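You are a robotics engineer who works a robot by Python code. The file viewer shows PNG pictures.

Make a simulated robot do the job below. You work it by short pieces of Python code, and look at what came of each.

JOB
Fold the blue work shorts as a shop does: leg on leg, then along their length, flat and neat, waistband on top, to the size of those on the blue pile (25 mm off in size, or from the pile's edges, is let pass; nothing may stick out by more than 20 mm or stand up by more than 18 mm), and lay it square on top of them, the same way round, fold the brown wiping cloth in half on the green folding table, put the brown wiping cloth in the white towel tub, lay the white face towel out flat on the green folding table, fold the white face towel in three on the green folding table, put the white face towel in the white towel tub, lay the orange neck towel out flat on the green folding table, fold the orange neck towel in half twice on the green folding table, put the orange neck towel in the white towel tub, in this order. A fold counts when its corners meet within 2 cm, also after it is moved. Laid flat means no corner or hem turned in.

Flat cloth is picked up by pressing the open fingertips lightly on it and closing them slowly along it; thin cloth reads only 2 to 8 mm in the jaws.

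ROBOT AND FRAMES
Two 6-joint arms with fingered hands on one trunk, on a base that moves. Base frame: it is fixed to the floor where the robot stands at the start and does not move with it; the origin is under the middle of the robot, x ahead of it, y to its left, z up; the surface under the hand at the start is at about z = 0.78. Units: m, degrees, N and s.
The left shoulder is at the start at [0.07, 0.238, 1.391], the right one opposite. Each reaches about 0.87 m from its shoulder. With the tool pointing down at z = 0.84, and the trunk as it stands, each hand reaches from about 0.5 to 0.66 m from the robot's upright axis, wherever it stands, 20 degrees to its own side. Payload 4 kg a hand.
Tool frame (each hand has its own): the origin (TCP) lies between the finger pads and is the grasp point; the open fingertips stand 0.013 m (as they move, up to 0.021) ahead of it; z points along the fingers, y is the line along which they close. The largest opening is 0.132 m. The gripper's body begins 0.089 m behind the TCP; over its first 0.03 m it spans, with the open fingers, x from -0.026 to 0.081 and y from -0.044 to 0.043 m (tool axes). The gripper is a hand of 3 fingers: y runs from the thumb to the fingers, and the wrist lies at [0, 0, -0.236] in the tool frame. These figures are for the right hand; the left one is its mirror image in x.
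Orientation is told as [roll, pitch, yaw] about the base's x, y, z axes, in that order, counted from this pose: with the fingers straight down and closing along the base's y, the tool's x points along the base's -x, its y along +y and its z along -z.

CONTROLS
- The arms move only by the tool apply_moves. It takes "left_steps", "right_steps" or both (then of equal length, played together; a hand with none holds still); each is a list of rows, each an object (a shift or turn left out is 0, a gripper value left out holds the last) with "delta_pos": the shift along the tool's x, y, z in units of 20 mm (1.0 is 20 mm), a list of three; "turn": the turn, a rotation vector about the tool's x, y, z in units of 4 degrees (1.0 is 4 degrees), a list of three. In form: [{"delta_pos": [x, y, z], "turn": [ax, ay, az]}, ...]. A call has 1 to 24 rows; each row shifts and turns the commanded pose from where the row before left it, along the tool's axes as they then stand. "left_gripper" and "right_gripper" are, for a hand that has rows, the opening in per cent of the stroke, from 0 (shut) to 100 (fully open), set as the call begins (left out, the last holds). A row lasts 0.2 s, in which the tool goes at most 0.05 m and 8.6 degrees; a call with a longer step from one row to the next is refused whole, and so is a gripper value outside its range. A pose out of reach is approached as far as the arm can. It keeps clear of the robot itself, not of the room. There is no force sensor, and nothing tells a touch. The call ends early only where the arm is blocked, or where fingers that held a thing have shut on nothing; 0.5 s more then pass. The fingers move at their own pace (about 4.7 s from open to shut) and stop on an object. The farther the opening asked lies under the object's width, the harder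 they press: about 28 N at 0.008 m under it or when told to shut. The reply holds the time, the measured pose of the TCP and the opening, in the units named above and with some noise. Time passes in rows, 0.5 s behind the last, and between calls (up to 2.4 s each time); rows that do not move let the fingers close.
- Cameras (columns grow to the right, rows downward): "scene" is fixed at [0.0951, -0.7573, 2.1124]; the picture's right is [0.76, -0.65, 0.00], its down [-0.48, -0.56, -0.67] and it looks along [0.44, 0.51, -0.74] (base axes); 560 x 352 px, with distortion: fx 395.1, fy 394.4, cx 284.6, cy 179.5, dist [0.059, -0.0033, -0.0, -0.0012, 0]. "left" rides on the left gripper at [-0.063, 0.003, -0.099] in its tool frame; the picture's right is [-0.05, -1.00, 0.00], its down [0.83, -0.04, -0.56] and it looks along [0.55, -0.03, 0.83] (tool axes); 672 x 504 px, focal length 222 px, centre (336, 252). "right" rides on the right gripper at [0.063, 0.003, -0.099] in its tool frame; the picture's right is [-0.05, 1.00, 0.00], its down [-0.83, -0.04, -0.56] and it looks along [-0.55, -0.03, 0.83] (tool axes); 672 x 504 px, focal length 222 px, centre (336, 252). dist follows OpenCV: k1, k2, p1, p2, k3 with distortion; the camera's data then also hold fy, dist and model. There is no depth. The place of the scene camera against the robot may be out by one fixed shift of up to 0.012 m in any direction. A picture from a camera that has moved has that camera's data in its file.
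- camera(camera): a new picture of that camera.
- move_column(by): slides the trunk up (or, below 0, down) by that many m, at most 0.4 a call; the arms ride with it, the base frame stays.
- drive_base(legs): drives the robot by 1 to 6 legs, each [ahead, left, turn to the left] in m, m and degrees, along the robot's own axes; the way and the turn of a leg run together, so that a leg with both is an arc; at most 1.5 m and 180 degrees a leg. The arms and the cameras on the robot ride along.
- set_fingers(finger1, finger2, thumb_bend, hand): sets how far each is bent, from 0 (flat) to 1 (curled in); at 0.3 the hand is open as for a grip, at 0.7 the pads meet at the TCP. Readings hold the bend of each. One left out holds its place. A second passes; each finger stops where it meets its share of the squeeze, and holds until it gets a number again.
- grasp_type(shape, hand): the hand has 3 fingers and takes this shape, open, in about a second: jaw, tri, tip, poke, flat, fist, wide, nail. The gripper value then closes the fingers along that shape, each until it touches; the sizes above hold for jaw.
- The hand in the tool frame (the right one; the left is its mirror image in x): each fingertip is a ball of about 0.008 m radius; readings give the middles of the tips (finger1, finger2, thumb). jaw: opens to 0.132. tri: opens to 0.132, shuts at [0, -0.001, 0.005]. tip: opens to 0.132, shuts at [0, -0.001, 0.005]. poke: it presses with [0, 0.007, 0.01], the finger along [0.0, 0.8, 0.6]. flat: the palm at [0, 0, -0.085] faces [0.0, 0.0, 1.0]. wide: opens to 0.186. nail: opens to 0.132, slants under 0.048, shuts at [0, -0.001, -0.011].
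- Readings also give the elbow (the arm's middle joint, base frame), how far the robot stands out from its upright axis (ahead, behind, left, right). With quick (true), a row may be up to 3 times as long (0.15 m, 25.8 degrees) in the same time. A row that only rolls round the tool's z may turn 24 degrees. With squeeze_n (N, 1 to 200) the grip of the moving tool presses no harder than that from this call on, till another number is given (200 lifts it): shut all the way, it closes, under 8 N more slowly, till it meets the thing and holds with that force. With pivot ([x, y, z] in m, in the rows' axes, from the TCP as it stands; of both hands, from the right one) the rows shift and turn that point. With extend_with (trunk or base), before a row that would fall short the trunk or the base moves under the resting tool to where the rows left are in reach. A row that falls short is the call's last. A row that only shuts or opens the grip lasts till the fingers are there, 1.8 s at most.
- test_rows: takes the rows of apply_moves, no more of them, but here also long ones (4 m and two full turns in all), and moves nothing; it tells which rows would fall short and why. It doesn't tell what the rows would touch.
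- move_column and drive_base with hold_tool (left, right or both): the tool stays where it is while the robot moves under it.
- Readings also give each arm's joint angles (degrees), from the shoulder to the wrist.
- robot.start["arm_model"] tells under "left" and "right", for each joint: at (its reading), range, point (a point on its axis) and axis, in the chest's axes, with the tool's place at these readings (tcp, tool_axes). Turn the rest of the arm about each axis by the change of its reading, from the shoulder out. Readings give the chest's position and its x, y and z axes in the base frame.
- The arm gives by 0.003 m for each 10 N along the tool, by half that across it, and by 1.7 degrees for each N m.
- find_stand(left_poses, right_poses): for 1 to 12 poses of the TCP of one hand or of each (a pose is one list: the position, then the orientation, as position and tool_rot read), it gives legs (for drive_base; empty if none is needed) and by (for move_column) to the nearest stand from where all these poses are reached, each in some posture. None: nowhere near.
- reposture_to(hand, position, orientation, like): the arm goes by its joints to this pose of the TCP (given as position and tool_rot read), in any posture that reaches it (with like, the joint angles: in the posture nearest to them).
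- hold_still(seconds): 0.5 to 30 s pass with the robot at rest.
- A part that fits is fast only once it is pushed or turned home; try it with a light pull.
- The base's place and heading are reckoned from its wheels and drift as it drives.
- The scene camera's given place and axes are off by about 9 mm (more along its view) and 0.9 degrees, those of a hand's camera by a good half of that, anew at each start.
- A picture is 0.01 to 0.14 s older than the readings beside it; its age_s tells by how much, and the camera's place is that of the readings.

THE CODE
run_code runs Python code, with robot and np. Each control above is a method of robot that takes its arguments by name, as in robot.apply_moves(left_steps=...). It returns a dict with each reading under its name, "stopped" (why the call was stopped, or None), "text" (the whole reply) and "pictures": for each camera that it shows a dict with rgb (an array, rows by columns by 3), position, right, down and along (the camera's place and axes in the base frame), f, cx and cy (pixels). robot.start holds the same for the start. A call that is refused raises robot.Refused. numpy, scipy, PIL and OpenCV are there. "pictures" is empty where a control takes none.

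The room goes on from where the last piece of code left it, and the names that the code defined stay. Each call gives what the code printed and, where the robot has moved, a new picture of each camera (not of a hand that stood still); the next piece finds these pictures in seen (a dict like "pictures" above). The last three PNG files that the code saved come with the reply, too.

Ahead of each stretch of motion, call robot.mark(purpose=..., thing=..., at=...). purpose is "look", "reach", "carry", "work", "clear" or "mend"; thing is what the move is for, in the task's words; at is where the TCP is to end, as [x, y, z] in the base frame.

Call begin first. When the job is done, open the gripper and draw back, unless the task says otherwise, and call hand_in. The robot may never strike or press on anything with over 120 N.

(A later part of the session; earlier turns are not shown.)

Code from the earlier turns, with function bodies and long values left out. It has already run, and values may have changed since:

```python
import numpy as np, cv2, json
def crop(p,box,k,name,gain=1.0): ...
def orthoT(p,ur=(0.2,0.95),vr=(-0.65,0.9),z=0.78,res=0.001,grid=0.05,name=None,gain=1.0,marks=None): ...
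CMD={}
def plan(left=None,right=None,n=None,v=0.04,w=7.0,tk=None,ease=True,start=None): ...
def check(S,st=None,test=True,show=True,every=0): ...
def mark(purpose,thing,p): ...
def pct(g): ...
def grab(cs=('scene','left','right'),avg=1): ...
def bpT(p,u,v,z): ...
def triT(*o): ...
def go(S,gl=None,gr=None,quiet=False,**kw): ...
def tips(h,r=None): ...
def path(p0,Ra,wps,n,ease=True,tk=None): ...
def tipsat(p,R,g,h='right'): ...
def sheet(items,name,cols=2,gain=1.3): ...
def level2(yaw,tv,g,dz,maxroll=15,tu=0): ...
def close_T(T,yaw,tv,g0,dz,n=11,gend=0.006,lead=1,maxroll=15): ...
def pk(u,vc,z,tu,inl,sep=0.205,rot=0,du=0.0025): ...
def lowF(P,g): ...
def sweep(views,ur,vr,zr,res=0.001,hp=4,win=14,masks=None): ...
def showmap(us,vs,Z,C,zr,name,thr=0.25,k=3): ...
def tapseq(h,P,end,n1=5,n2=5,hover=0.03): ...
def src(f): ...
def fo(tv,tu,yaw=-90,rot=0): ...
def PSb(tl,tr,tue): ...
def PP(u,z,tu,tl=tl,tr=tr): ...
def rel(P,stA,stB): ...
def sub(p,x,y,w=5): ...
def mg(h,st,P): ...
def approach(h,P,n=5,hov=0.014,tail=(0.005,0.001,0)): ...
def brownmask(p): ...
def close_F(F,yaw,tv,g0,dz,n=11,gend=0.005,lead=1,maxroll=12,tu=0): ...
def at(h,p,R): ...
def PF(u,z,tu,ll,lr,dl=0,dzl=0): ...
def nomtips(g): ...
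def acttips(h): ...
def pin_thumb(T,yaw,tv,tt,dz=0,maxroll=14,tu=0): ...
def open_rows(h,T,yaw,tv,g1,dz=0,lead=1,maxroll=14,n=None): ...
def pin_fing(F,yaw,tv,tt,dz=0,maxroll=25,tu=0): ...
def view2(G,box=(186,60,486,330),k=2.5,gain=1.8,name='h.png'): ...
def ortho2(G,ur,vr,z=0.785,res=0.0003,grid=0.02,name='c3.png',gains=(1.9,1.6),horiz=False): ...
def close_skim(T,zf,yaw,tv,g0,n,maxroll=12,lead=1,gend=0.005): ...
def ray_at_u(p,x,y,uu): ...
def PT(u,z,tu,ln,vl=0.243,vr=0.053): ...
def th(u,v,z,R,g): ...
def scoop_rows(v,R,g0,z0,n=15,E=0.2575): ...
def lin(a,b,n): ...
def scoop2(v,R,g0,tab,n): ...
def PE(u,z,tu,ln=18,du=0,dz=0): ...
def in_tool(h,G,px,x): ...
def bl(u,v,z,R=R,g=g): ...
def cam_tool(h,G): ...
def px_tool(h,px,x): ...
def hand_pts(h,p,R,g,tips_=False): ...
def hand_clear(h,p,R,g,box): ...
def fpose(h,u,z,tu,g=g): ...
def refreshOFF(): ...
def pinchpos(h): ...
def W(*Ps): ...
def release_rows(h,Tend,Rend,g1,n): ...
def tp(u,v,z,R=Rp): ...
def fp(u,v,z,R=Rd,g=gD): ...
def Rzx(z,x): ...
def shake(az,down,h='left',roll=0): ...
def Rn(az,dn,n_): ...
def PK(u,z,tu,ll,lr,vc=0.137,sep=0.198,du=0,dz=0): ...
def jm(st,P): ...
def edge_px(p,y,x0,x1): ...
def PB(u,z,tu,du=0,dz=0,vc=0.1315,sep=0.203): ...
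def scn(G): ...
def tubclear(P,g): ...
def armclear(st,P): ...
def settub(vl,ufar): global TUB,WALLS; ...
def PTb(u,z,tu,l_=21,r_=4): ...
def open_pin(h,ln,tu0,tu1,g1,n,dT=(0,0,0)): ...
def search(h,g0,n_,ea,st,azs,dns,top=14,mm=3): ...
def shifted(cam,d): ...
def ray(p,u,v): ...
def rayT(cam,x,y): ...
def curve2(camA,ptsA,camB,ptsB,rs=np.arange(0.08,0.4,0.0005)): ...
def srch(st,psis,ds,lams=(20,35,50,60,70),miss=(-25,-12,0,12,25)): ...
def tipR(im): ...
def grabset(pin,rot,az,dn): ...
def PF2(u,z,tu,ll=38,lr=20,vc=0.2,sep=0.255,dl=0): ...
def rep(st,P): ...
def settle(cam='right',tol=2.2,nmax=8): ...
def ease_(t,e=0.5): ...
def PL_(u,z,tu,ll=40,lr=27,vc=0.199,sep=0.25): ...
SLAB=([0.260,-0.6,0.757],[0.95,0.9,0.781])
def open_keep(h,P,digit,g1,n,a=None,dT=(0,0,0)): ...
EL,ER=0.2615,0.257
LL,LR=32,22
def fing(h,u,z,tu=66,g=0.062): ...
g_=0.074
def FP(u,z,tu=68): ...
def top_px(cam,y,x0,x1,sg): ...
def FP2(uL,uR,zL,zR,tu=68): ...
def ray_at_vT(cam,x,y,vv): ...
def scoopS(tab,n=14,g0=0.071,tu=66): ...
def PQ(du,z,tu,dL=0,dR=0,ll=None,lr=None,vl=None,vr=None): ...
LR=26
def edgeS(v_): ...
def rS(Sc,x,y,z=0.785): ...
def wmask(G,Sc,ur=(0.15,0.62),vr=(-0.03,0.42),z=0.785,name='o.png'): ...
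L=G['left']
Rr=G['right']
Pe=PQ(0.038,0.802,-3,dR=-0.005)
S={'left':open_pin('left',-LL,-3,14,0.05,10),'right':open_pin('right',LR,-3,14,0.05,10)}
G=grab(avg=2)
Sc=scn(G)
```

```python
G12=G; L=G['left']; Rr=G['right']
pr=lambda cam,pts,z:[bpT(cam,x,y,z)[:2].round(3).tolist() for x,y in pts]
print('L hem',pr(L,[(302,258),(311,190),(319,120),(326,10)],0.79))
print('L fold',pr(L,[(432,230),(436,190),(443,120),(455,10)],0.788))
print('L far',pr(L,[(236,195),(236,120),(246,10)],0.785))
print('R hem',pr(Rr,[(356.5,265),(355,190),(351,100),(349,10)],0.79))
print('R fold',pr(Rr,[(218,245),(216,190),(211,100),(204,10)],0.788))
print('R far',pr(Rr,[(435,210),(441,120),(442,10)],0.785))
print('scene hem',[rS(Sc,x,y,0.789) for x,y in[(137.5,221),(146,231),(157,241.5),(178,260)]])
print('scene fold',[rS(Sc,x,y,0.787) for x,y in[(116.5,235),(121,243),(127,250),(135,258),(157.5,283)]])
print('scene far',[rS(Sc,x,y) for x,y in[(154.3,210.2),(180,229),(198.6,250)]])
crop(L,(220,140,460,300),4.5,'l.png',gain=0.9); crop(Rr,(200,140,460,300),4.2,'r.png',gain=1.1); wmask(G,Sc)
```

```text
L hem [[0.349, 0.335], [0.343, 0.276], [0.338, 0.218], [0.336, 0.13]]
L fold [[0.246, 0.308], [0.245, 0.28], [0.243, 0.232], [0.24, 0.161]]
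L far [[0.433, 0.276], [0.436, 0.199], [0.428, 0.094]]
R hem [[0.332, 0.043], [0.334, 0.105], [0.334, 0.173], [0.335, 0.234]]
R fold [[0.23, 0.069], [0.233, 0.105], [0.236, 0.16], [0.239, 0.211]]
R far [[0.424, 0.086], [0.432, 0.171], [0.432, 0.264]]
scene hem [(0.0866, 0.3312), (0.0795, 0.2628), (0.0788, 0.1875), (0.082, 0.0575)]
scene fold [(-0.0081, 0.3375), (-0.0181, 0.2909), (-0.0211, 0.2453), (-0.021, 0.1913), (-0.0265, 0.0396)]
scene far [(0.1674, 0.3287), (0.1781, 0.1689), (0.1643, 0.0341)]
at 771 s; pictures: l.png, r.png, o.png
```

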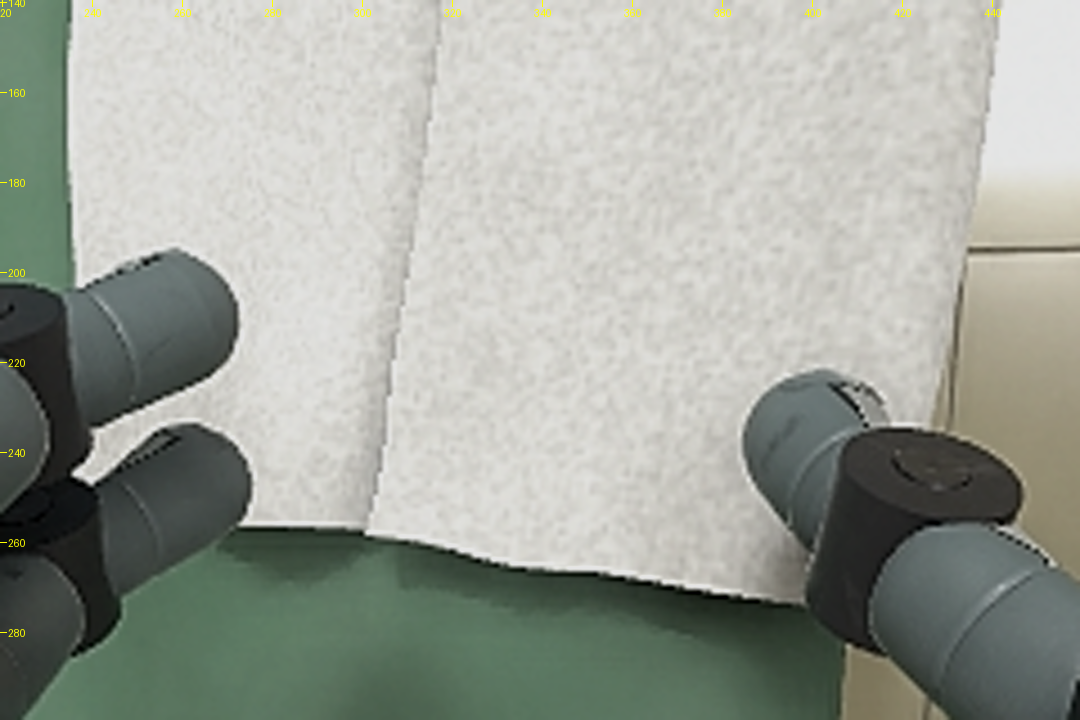

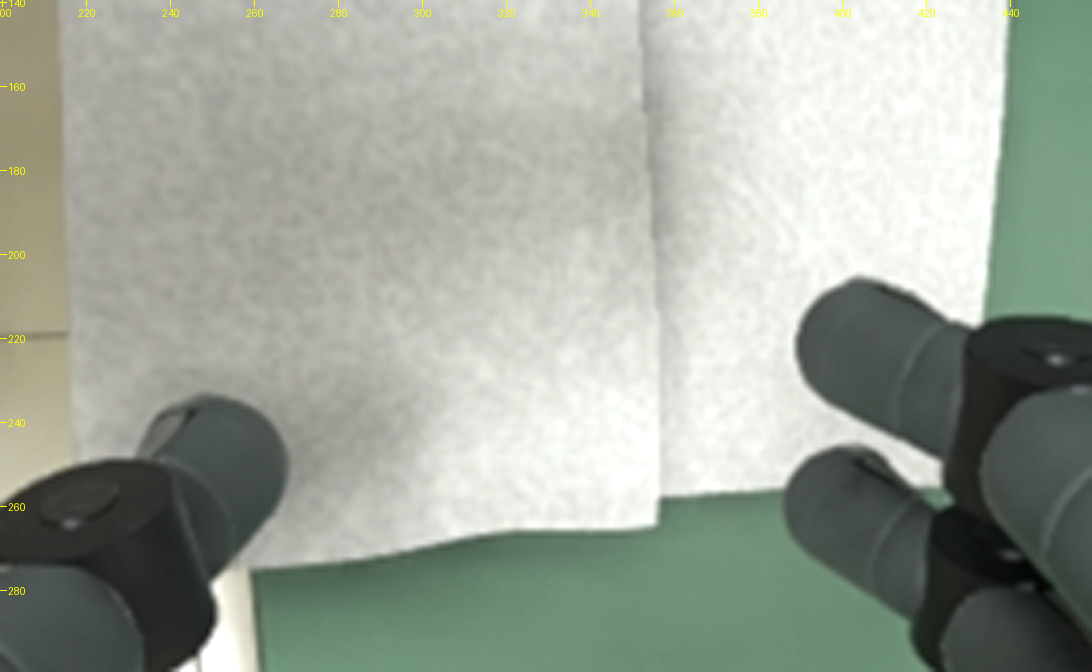

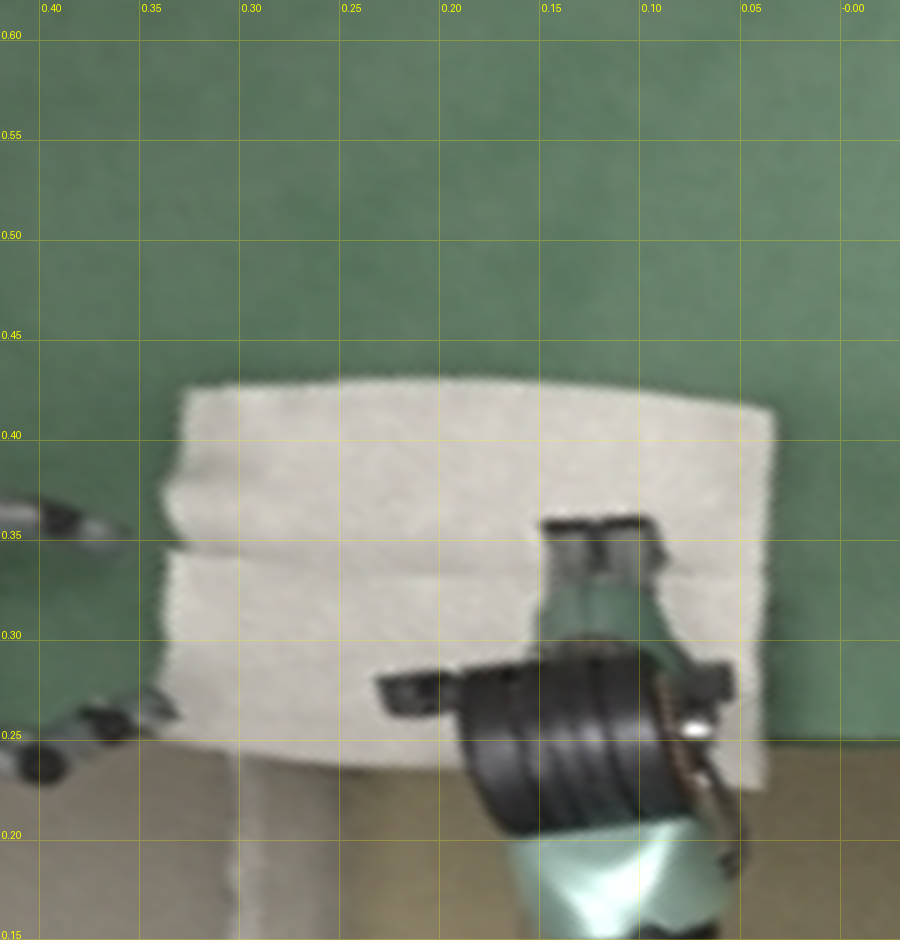

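```python
vL,vR=0.316,0.068; LR=24
def TH2(u,z,tu,g=g_): return {'left':th(u+EL-0.2575,vL,z,fo(-LL,tu),g),'right':th(u+ER-0.2575,vR,z,fo(LR,tu),g)}
Ps=[TH2(0.215,0.815,38),TH2(0.19,0.775,56),TH2(0.205,0.742,66),FP2(0.275,0.275,0.816,0.816),FP2(0.305,0.303,0.812,0.812),FP2(0.316,0.312,0.802,0.802),FP2(0.316,0.312,0.7885,0.7878)]
S=plan(**W(*Ps),v=0.022)
print(check(S),[round(min(hand_clear(h,*P,g_,SLAB) for P in S[h]),4) for h in S])
for i in range(0,len(S['right']),2): print(tipsat(*S['right'][i],g_)[:,[0,2]].round(3).tolist())
```

```text
rows 17 tight: {'left j2': (8.035, 7), 'right j2': (9.038, 16), 'right chest': (0.05, 7), 'left table': (0.038, 16)}
every row is in reach
True [0.0081, 0.0078]
[[0.321, 0.87], [0.325, 0.86], [0.241, 0.827]]
[[0.305, 0.872], [0.31, 0.863], [0.229, 0.822]]
[[0.283, 0.874], [0.289, 0.866], [0.214, 0.815]]
[[0.255, 0.867], [0.262, 0.86], [0.196, 0.798]]
[[0.236, 0.85], [0.244, 0.845], [0.19, 0.773]]
[[0.237, 0.826], [0.246, 0.822], [0.204, 0.743]]
[[0.272, 0.819], [0.281, 0.816], [0.242, 0.734]]
[[0.304, 0.811], [0.313, 0.807], [0.274, 0.726]]
[[0.307, 0.791], [0.316, 0.788], [0.277, 0.707]]
at 771 s; pictures: scene
```

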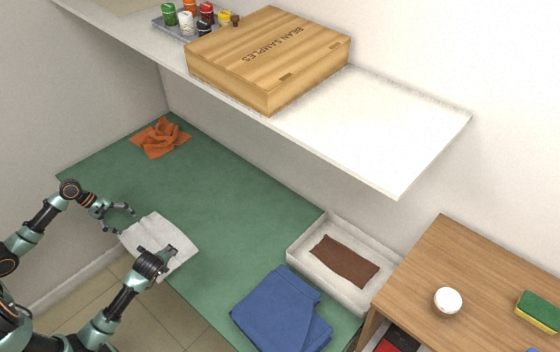

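```python
mark('work','white face towel',S['right'][-1][0])
r=go(S,gl=pct(g_),gr=pct(g_)); print(tips('left'),tips('right'))
G=grab(avg=2); G13=G
view2(G,box=(196,100,476,400),k=2.6,gain=1.0)
```

```text
left at [0.2991 0.3178 0.7533] off cmd mm [-0.3 -0.3  2.1] gap 0.0752 bend [0.47, 0.46, 0.48] q [-12.1, -0.7, 0.0, 90.9, 72.6, -32.9, -70.5]
right at [0.2915 0.0667 0.7517] off cmd mm [0.9 0.3 1.6] gap 0.0755 bend [0.47, 0.46, 0.48] q [-15.2, 0.4, 0.0, 94.2, 68.4, -26.7, -65.8]
stand [-0.228  0.213 -0.6    1.238] clock 774.9 stopped None
[[0.3138 0.3043 0.7953]
 [0.3265 0.3246 0.7939]
 [0.2856 0.3161 0.7086]] [[0.308  0.0801 0.7952]
 [0.3184 0.0574 0.7924]
 [0.2786 0.0687 0.7075]]
at 775 s; pictures: scene, right, left, h.png
```

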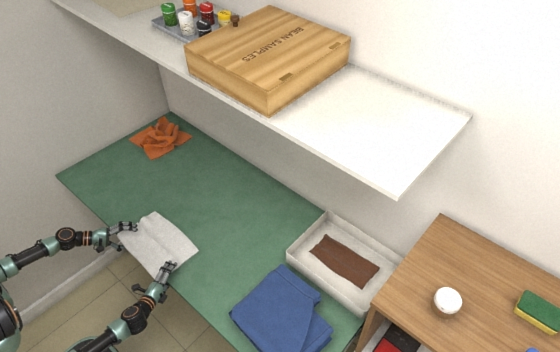

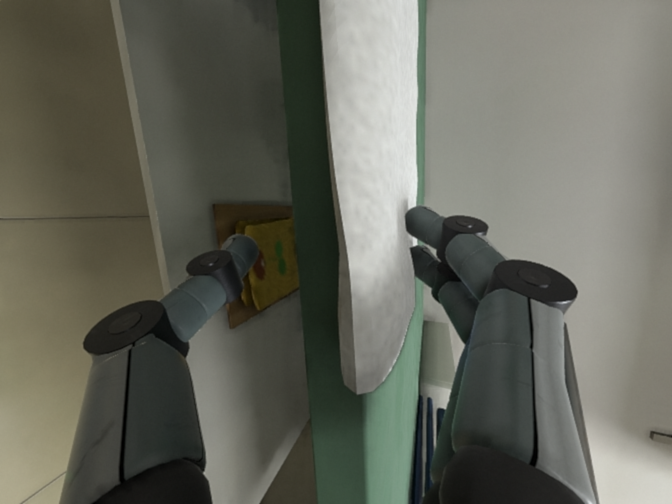

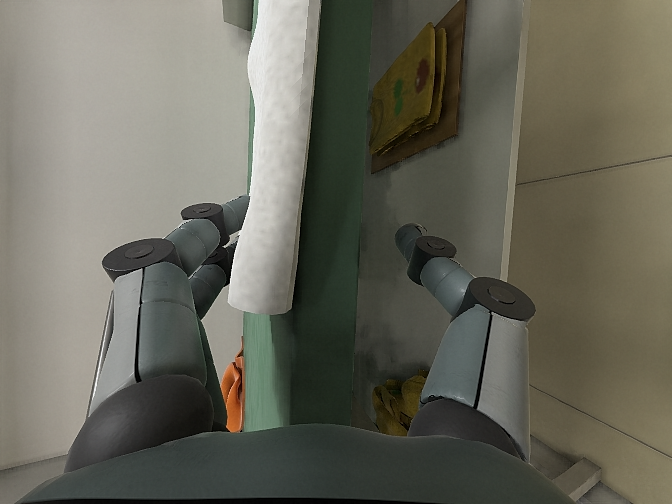

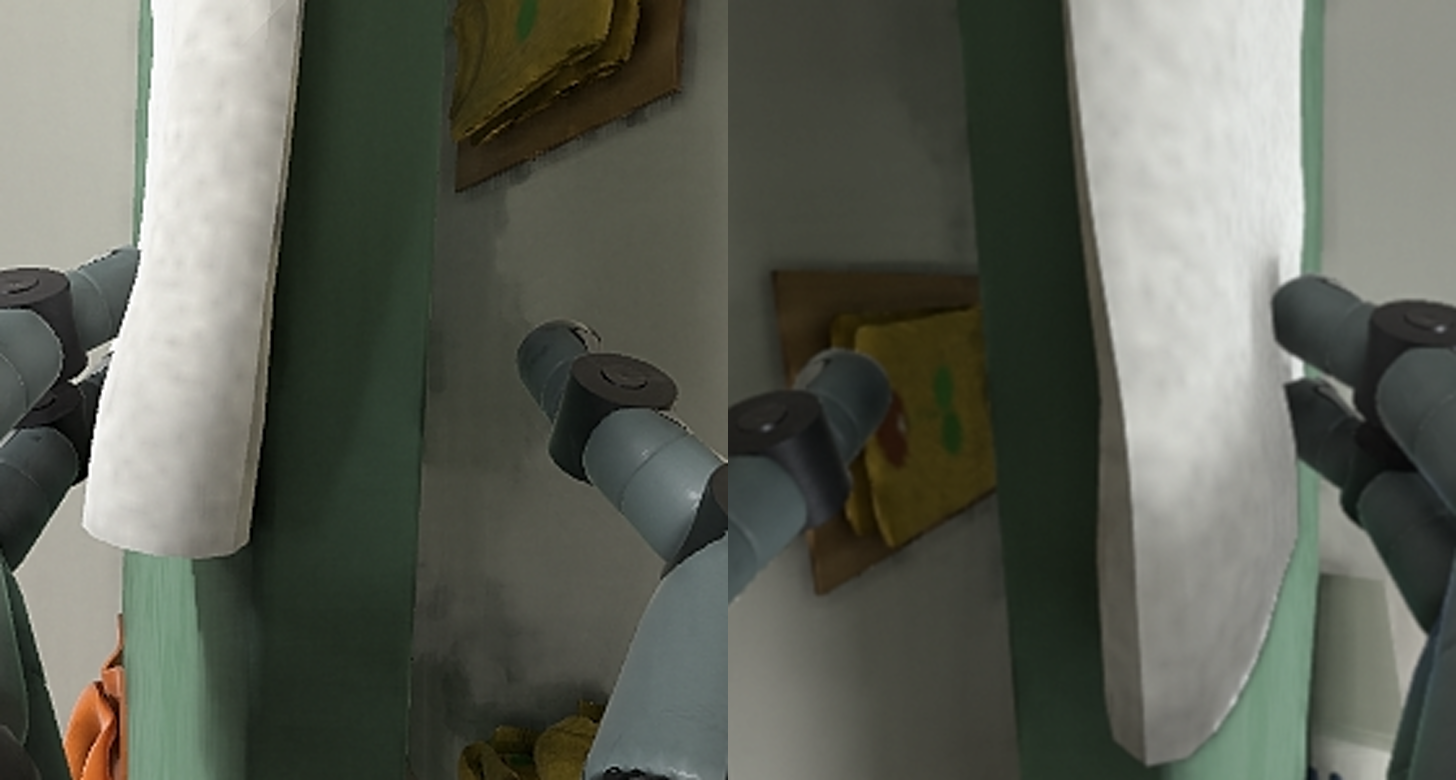

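```python
S=plan(**W(FP2(0.294,0.297,0.789,0.788)),n=4)
S4=plan(**W(FP2(0.294,0.297,0.808,0.808,66)),start={h:S[h][-1] for h in S},n=3)
S={h:S[h]+[S[h][-1]]+S4[h] for h in S}
print([round(min(hand_clear(h,*P,g_,SLAB) for P in S[h]),4) for h in S])
r=go(S)
G=grab(avg=3); Sc=scn(G)
view2(G,box=(196,100,476,400),k=2.6,gain=1.0)
crop(G['scene'],(100,200,220,300),8,'s.png'); wmask(G,Sc)
```

```text
[0.0082, 0.0078]
left at [0.2765 0.3174 0.7712] off cmd mm [ 0.5 -0.7 -0.5] gap 0.0717 bend [0.47, 0.5, 0.48] q [-16.8, -0.9, 0.0, 99.6, 63.9, -35.3, -59.8]
right at [0.2754 0.0665 0.7702] off cmd mm [ 1.2  0.1 -1. ] gap 0.0723 bend [0.48, 0.49, 0.48] q [-18.8, 0.3, 0.0, 102.1, 57.1, -29.6, -53.4]
stand [-0.227  0.213 -0.6    1.238] clock 777.0 stopped None
at 777 s; pictures: scene, right, left, h.png, s.png, o.png
```

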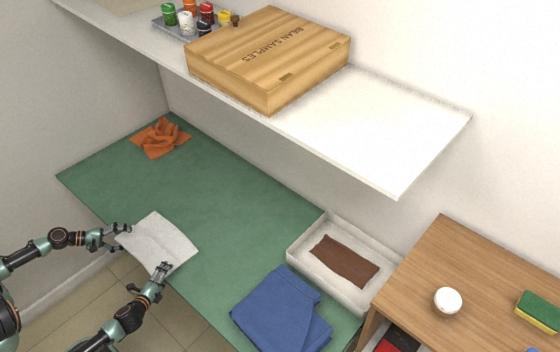

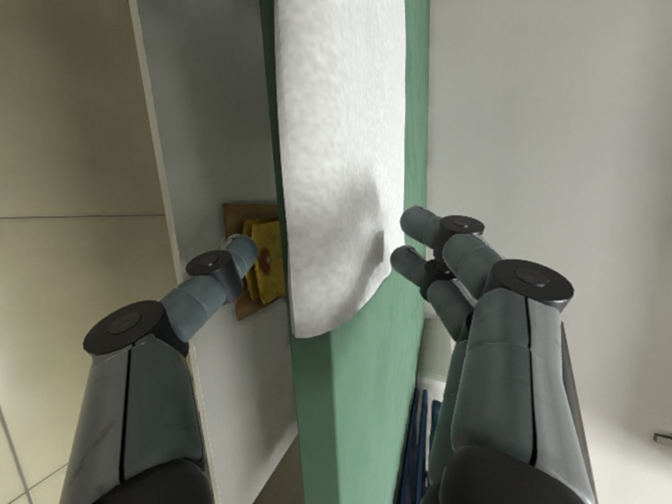

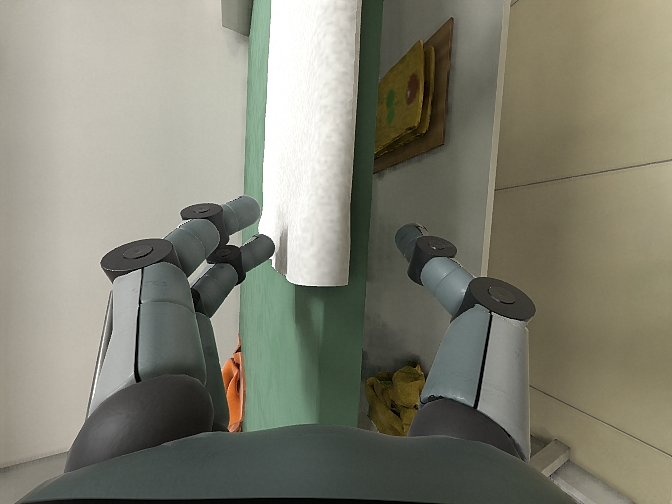

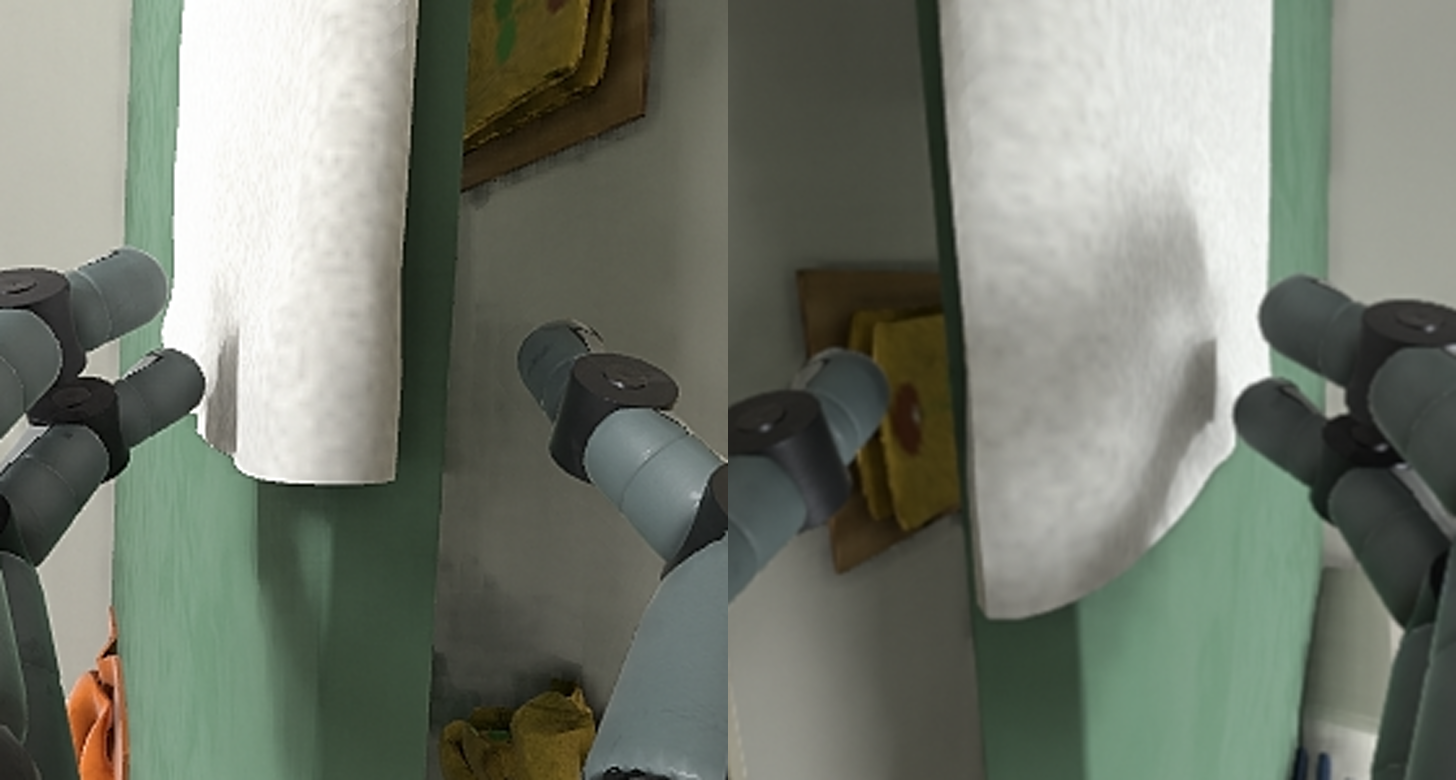

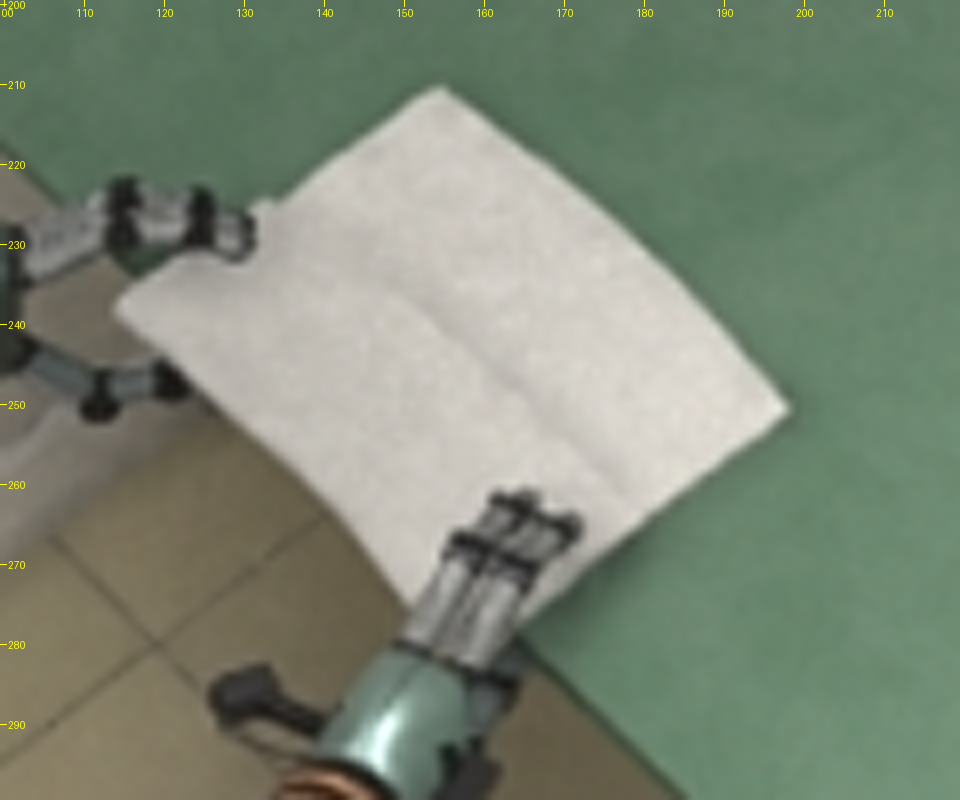

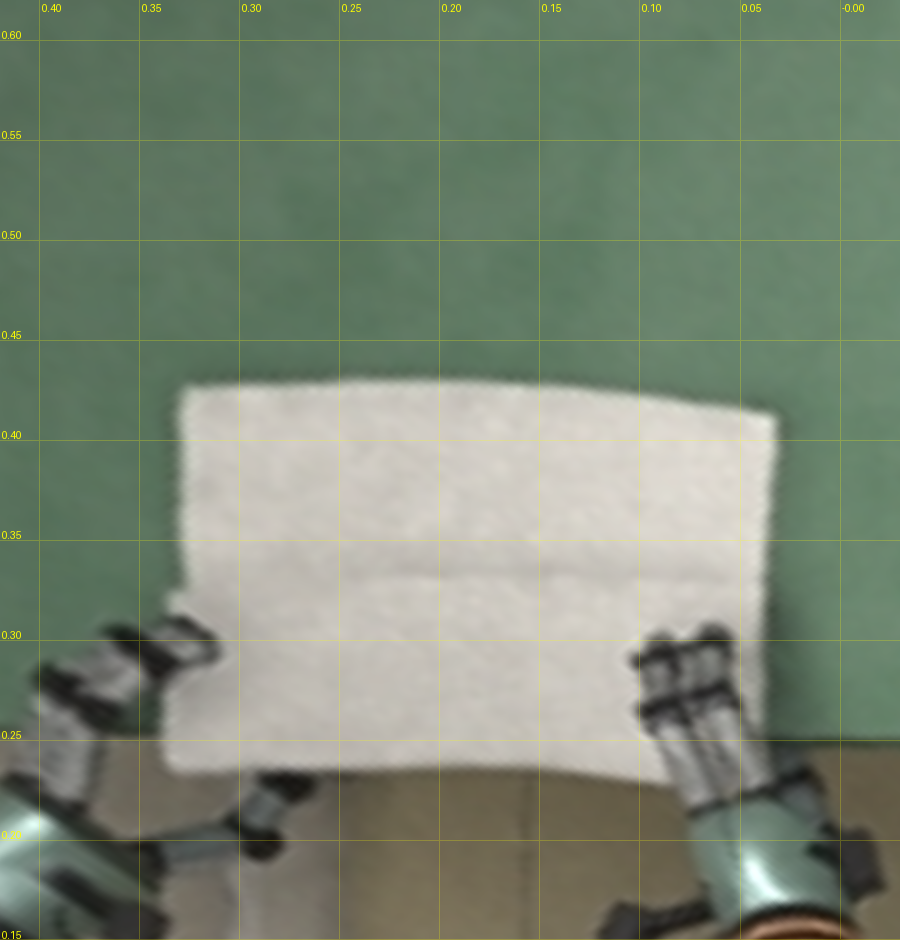

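```python
G14=G; L=G['left']; Rr=G['right']
print('hem',[rS(Sc,x,y,0.789) for x,y in[(133.3,224),(148,234.5),(163,246.5),(172,255),(177.5,261),(180,264.5)]])
print('far',[rS(Sc,x,y) for x,y in[(154.3,210),(180,229.5),(198.3,250.3)]])
print('fold',[rS(Sc,x,y,0.785) for x,y in[(113.5,238),(126,250),(140,262),(150,275)]])
print('R kink',ray_at_vT(Rr,390,273,0.043),bpT(Rr,390,273,0.789),'R fold end',ray_at_vT(Rr,296,337,0.041),ray_at_vT(Rr,296,337,0.045),'L fold end',ray_at_vT(L,348,285,0.337))
print('tri R fold end',triT((Rr,296,337),(G13['right'],358,394)),'tri L',triT((L,348,285),(Sc,114,239.5)))
Sc2=dict(Sc); im=Sc['rgb'].astype(float); im=np.clip((im-150)*3.2,0,255).astype(np.uint8); Sc2['rgb']=im; orthoT(Sc2,(0.2,0.45),(0.0,0.36),0.789,0.0004,0.05,'o.png',1.0)
crop(Rr,(340,180,440,340),6,'r.png',gain=1.0)
```

```text
hem [(0.0665, 0.3313), (0.0748, 0.2424), (0.0804, 0.1505), (0.0802, 0.0927), (0.078, 0.0555), (0.075, 0.0363)]
far [(0.1681, 0.3296), (0.1766, 0.1669), (0.1626, 0.0339)]
fold [(-0.0236, 0.3356), (-0.0233, 0.2497), (-0.0182, 0.1634), (-0.0253, 0.0887)]
R kink [0.3256 0.043  0.7886] [0.3239662  0.04346479 0.789     ] R fold end [0.2371 0.041  0.7722] [0.2316 0.045  0.7766] L fold end [0.2465 0.337  0.7754]
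tri R fold end (array([0.2195, 0.055 , 0.7872]), array([0.0011, 0.0011])) tri L (array([0.2334, 0.333 , 0.7815]), array([0.0018, 0.0018]))
at 777 s; pictures: o.png, r.png
```

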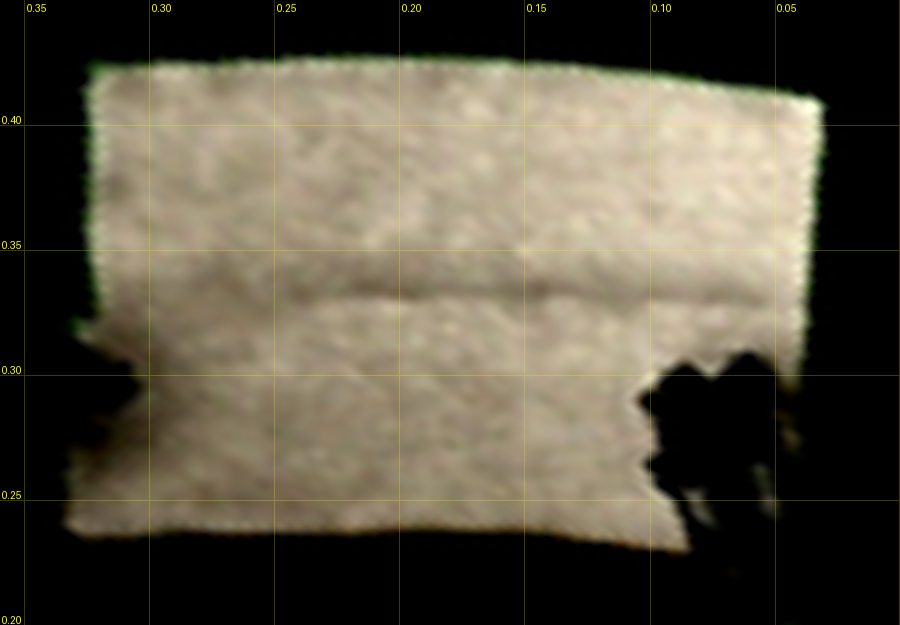

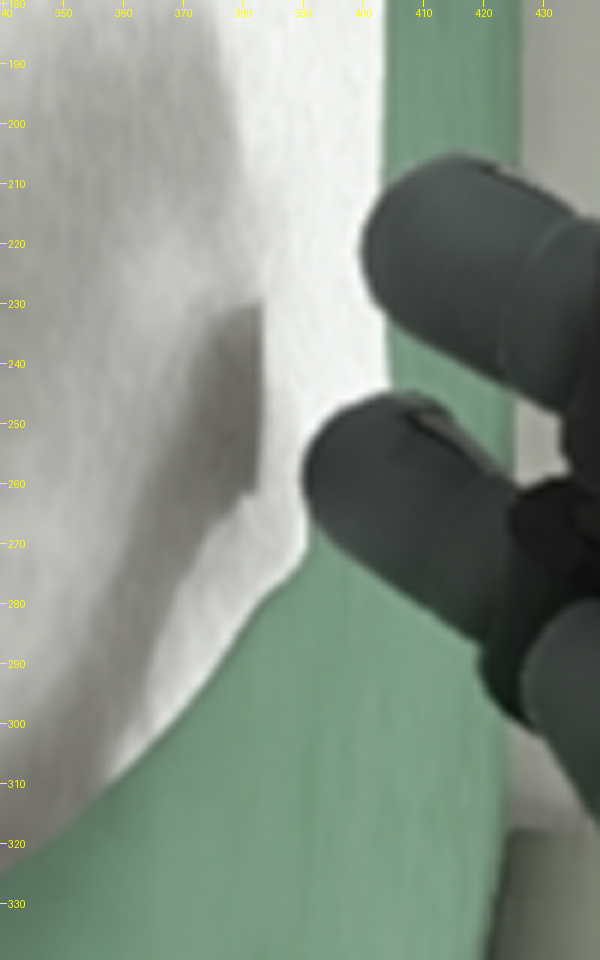

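```python
TAB2=np.array([(0.074,0.002,0.729),(0.062,-0.001,0.738),(0.05,-0.007,0.748),(0.04,-0.012,0.757),(0.03,-0.013,0.765),(0.018,-0.0145,0.772),(0.004,-0.016,0.776)])
def scoop1(h,v_,E,tab,n=15,g0=0.072,tu=66,ln=None):
    t=np.array(tab,float); t[:,1]+=E; return scoop2(v_,fo((-LL if h=='left' else LR) if ln is None else ln,tu),g0,t,n)
vL=0.315
SLs=scoop1('left',vL,EL,TAB2)
Pr=[fing('right',u,z,68,g_) for u,z in[(0.306,0.804),(0.309,0.797),(0.309,0.7875)]]
SR=path(*CMD['right'],Pr,6)+[Pr[-1]]
SR+=path(*Pr[-1],[fing('right',0.290,0.788,68,g_)],6); SR+=[SR[-1]]*2
S={'left':SLs,'right':SR}; print(len(SLs),len(SR),check(S),[round(min(hand_clear('left',*P,max(0.004,0.072-0.0056*(i+0.5)),SLAB) for i,P in enumerate(SLs)),4)])
mark('reach','white face towel',SLs[-1][0])
r=go(S,gl=0,gr=pct(g_))
G=grab(avg=3); Sc=scn(G)
view2(G,box=(196,100,476,400),k=2.6,gain=1.0)
def contrast(Sc,ur=(0.2,0.45),vr=(0.0,0.36),z=0.789,lo=120,k=2.4):
    Sc2=dict(Sc); Sc2['rgb']=np.clip((Sc['rgb'].astype(float)-lo)*k,0,255).astype(np.uint8); orthoT(Sc2,ur,vr,z,0.0004,0.05,'o.png',1.0)
contrast(Sc); crop(G['scene'],(100,200,220,300),8,'s.png')
```

```text
rows 15 tight: {'left j2': (8.085, 12), 'right j2': (9.069, 6)}
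every row is in reach
15 15 True [0.0102]
left at [0.2479 0.3168 0.7892] off cmd mm [ 1.2 -0.4  2.2] gap 0.0144 bend [0.73, 0.68, 0.6] q [-22.4, -1.3, 0.0, 106.9, 62.1, -36.1, -57.9]
right at [0.2728 0.0667 0.7528] off cmd mm [4.2 0.3 2.5] gap 0.0752 bend [0.48, 0.47, 0.47] q [-18.7, 0.2, 0.0, 97.1, 69.1, -26.3, -66.9]
stand [-0.227  0.213 -0.7    1.238] clock 780.5 stopped None
at 781 s; pictures: scene, right, left, h.png, o.png, s.png
```

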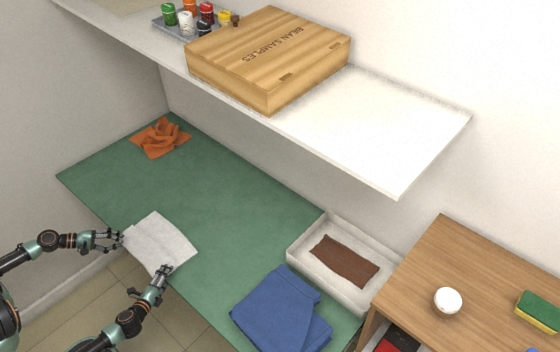

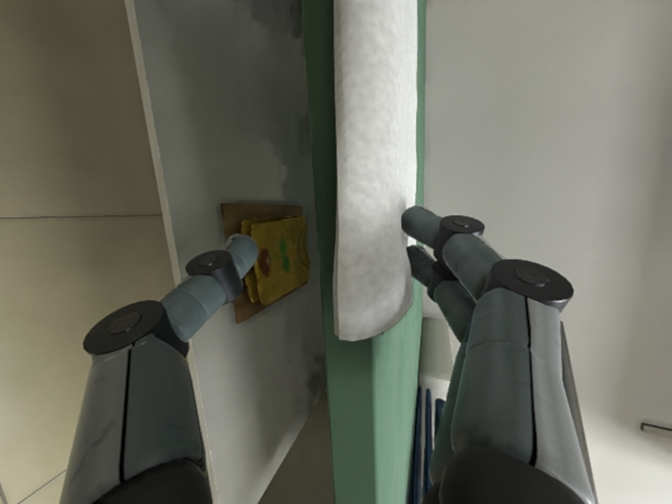

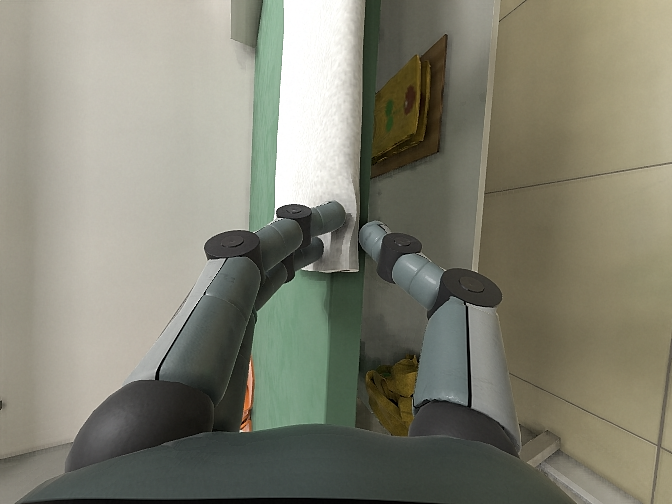

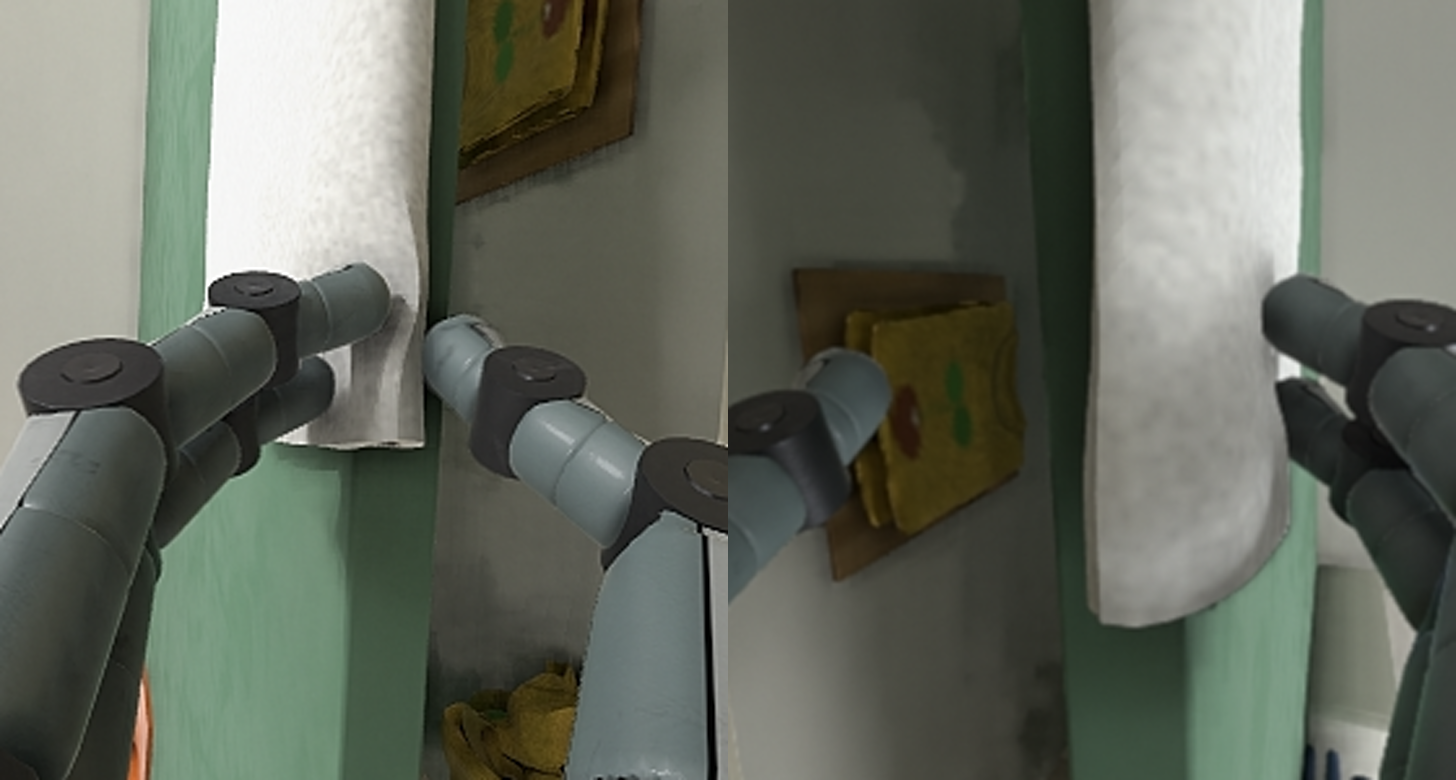

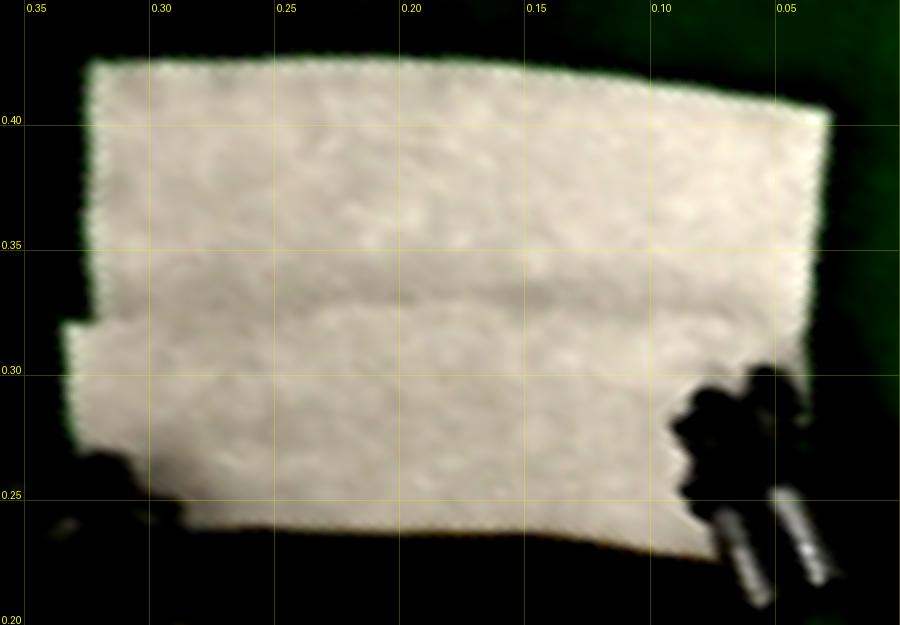

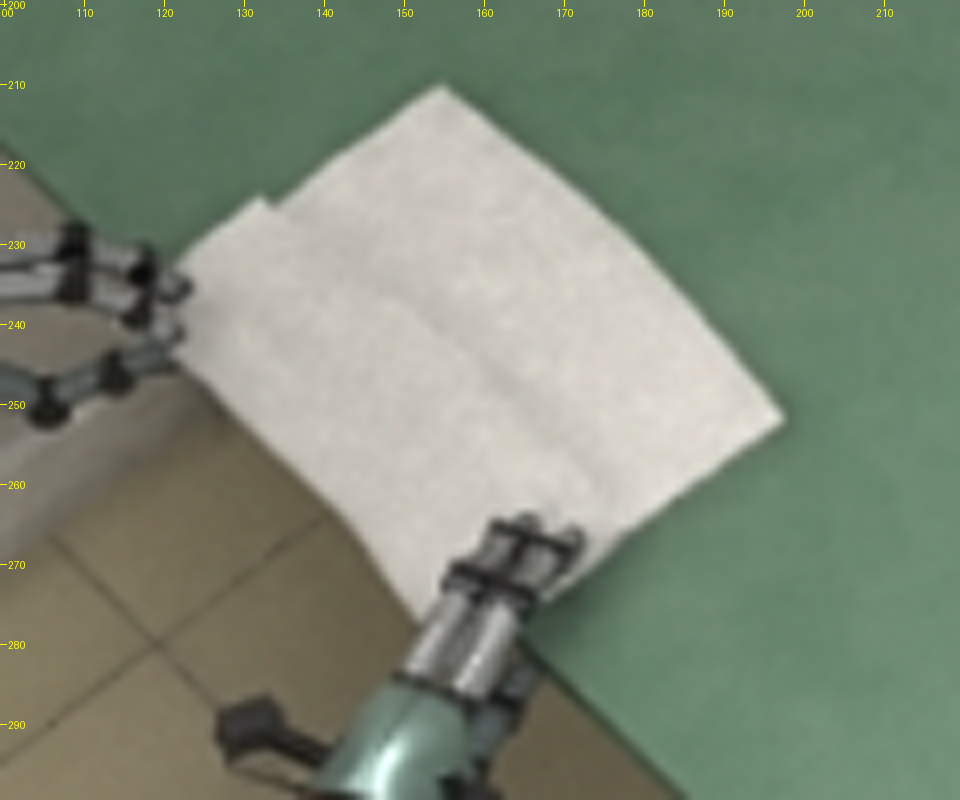

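```python
print(tips('left'),acttips('left'),tips('right'))
G15=G; Gs=grab(('scene',),avg=10); Sc=scn(Gs)
im=dict(Gs['scene']); im['rgb']=np.clip((im['rgb'].astype(float)-130)*2.6,0,255).astype(np.uint8); crop(im,(150,235,210,285),16,'s.png')
crop(G['left'],(290,180,410,290),8,'l.png',gain=1.1)
print(ray_at_u(G['left'],edge_px(G['left'],330,345,375),330,0.2615))
```

```text
[[0.2447 0.3043 0.7905]
 [0.263  0.323  0.7929]
 [0.2403 0.3147 0.7667]] [[ 0.0118  0.0095  0.0072]
 [-0.0124 -0.0001  0.0037]
 [-0.0006 -0.0237  0.0029]] [[0.2889 0.0799 0.7946]
 [0.2998 0.0584 0.7915]
 [0.2599 0.0686 0.7085]]
[0.2615 0.3763 0.7566]
at 781 s; pictures: s.png, l.png
```

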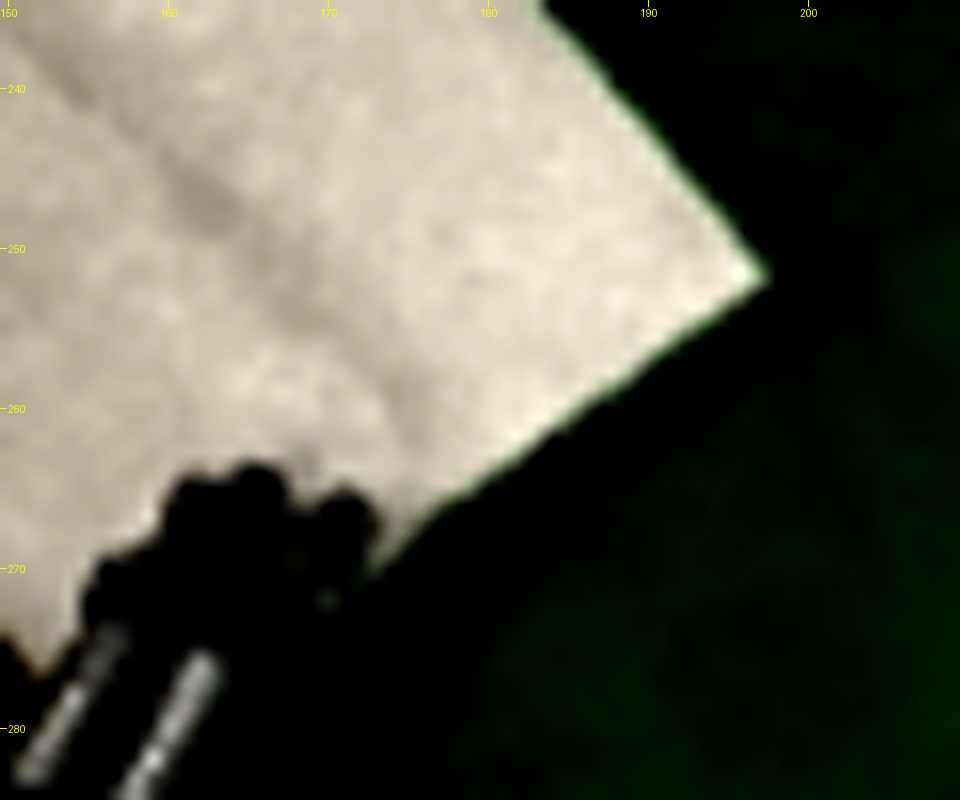

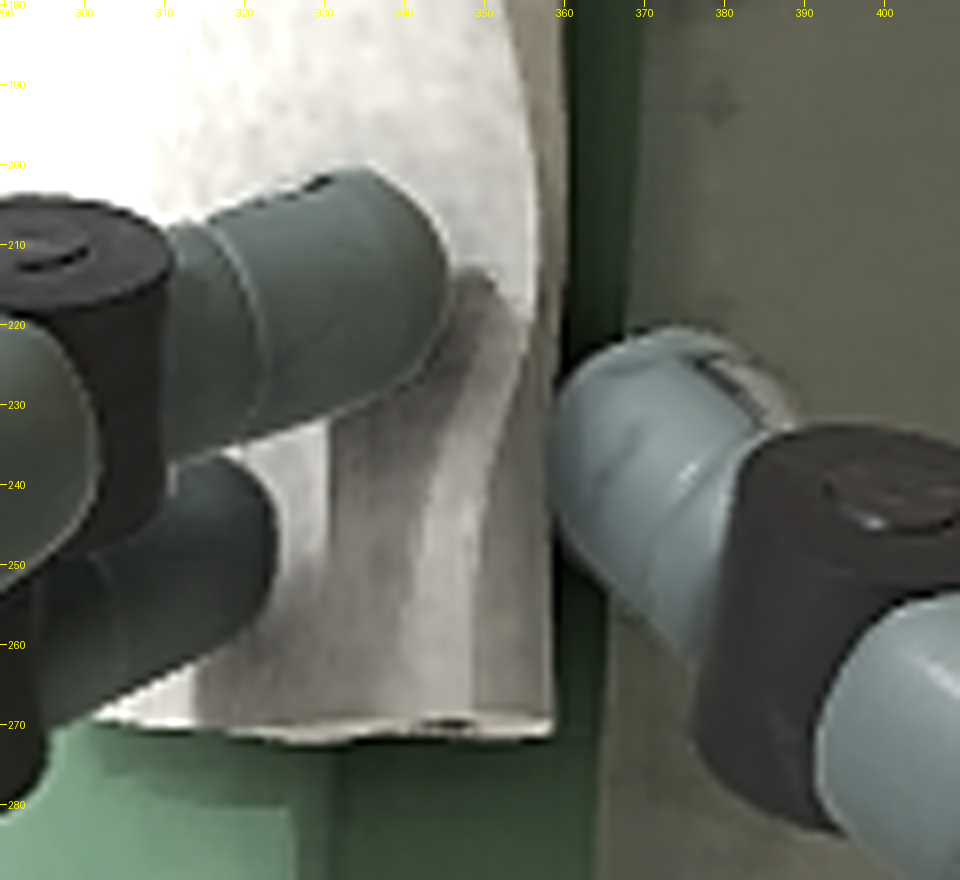

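```python
L=G['left']
for v_ in(0.334,0.337,0.340): print(v_,[ray_at_vT(L,x,y,v_)[[0,2]].tolist() for x,y in[(358.5,271),(349,270.5),(328,272),(302,269)]])
print(triT((L,358.5,271),(G14['left'],348,285)))
crop(Gs['scene'],(100,215,145,260),20,'s.png',gain=1.1)
print('right hem',[rS(Sc,x,y,0.789) for x,y in[(163,247),(174,258),(175.5,262.5),(176.5,266.5)]],'far',rS(Sc,197.6,251.8))
```

```text
0.334 [[0.2404, 0.7742], [0.2428, 0.7787], [0.2381, 0.7931], [0.2506, 0.8025]]
0.337 [[0.2622, 0.7607], [0.2652, 0.7661], [0.2594, 0.7836], [0.2747, 0.795]]
0.34 [[0.2841, 0.7471], [0.2875, 0.7536], [0.2808, 0.7741], [0.2987, 0.7876]]
(array([0.1972, 0.3274, 0.8021]), array([0.0012, 0.0012]))
right hem [(0.079, 0.1486), (0.0772, 0.0762), (0.069, 0.0562), (0.0609, 0.0396)] far (0.1564, 0.0308)
at 781 s; pictures: s.png
```

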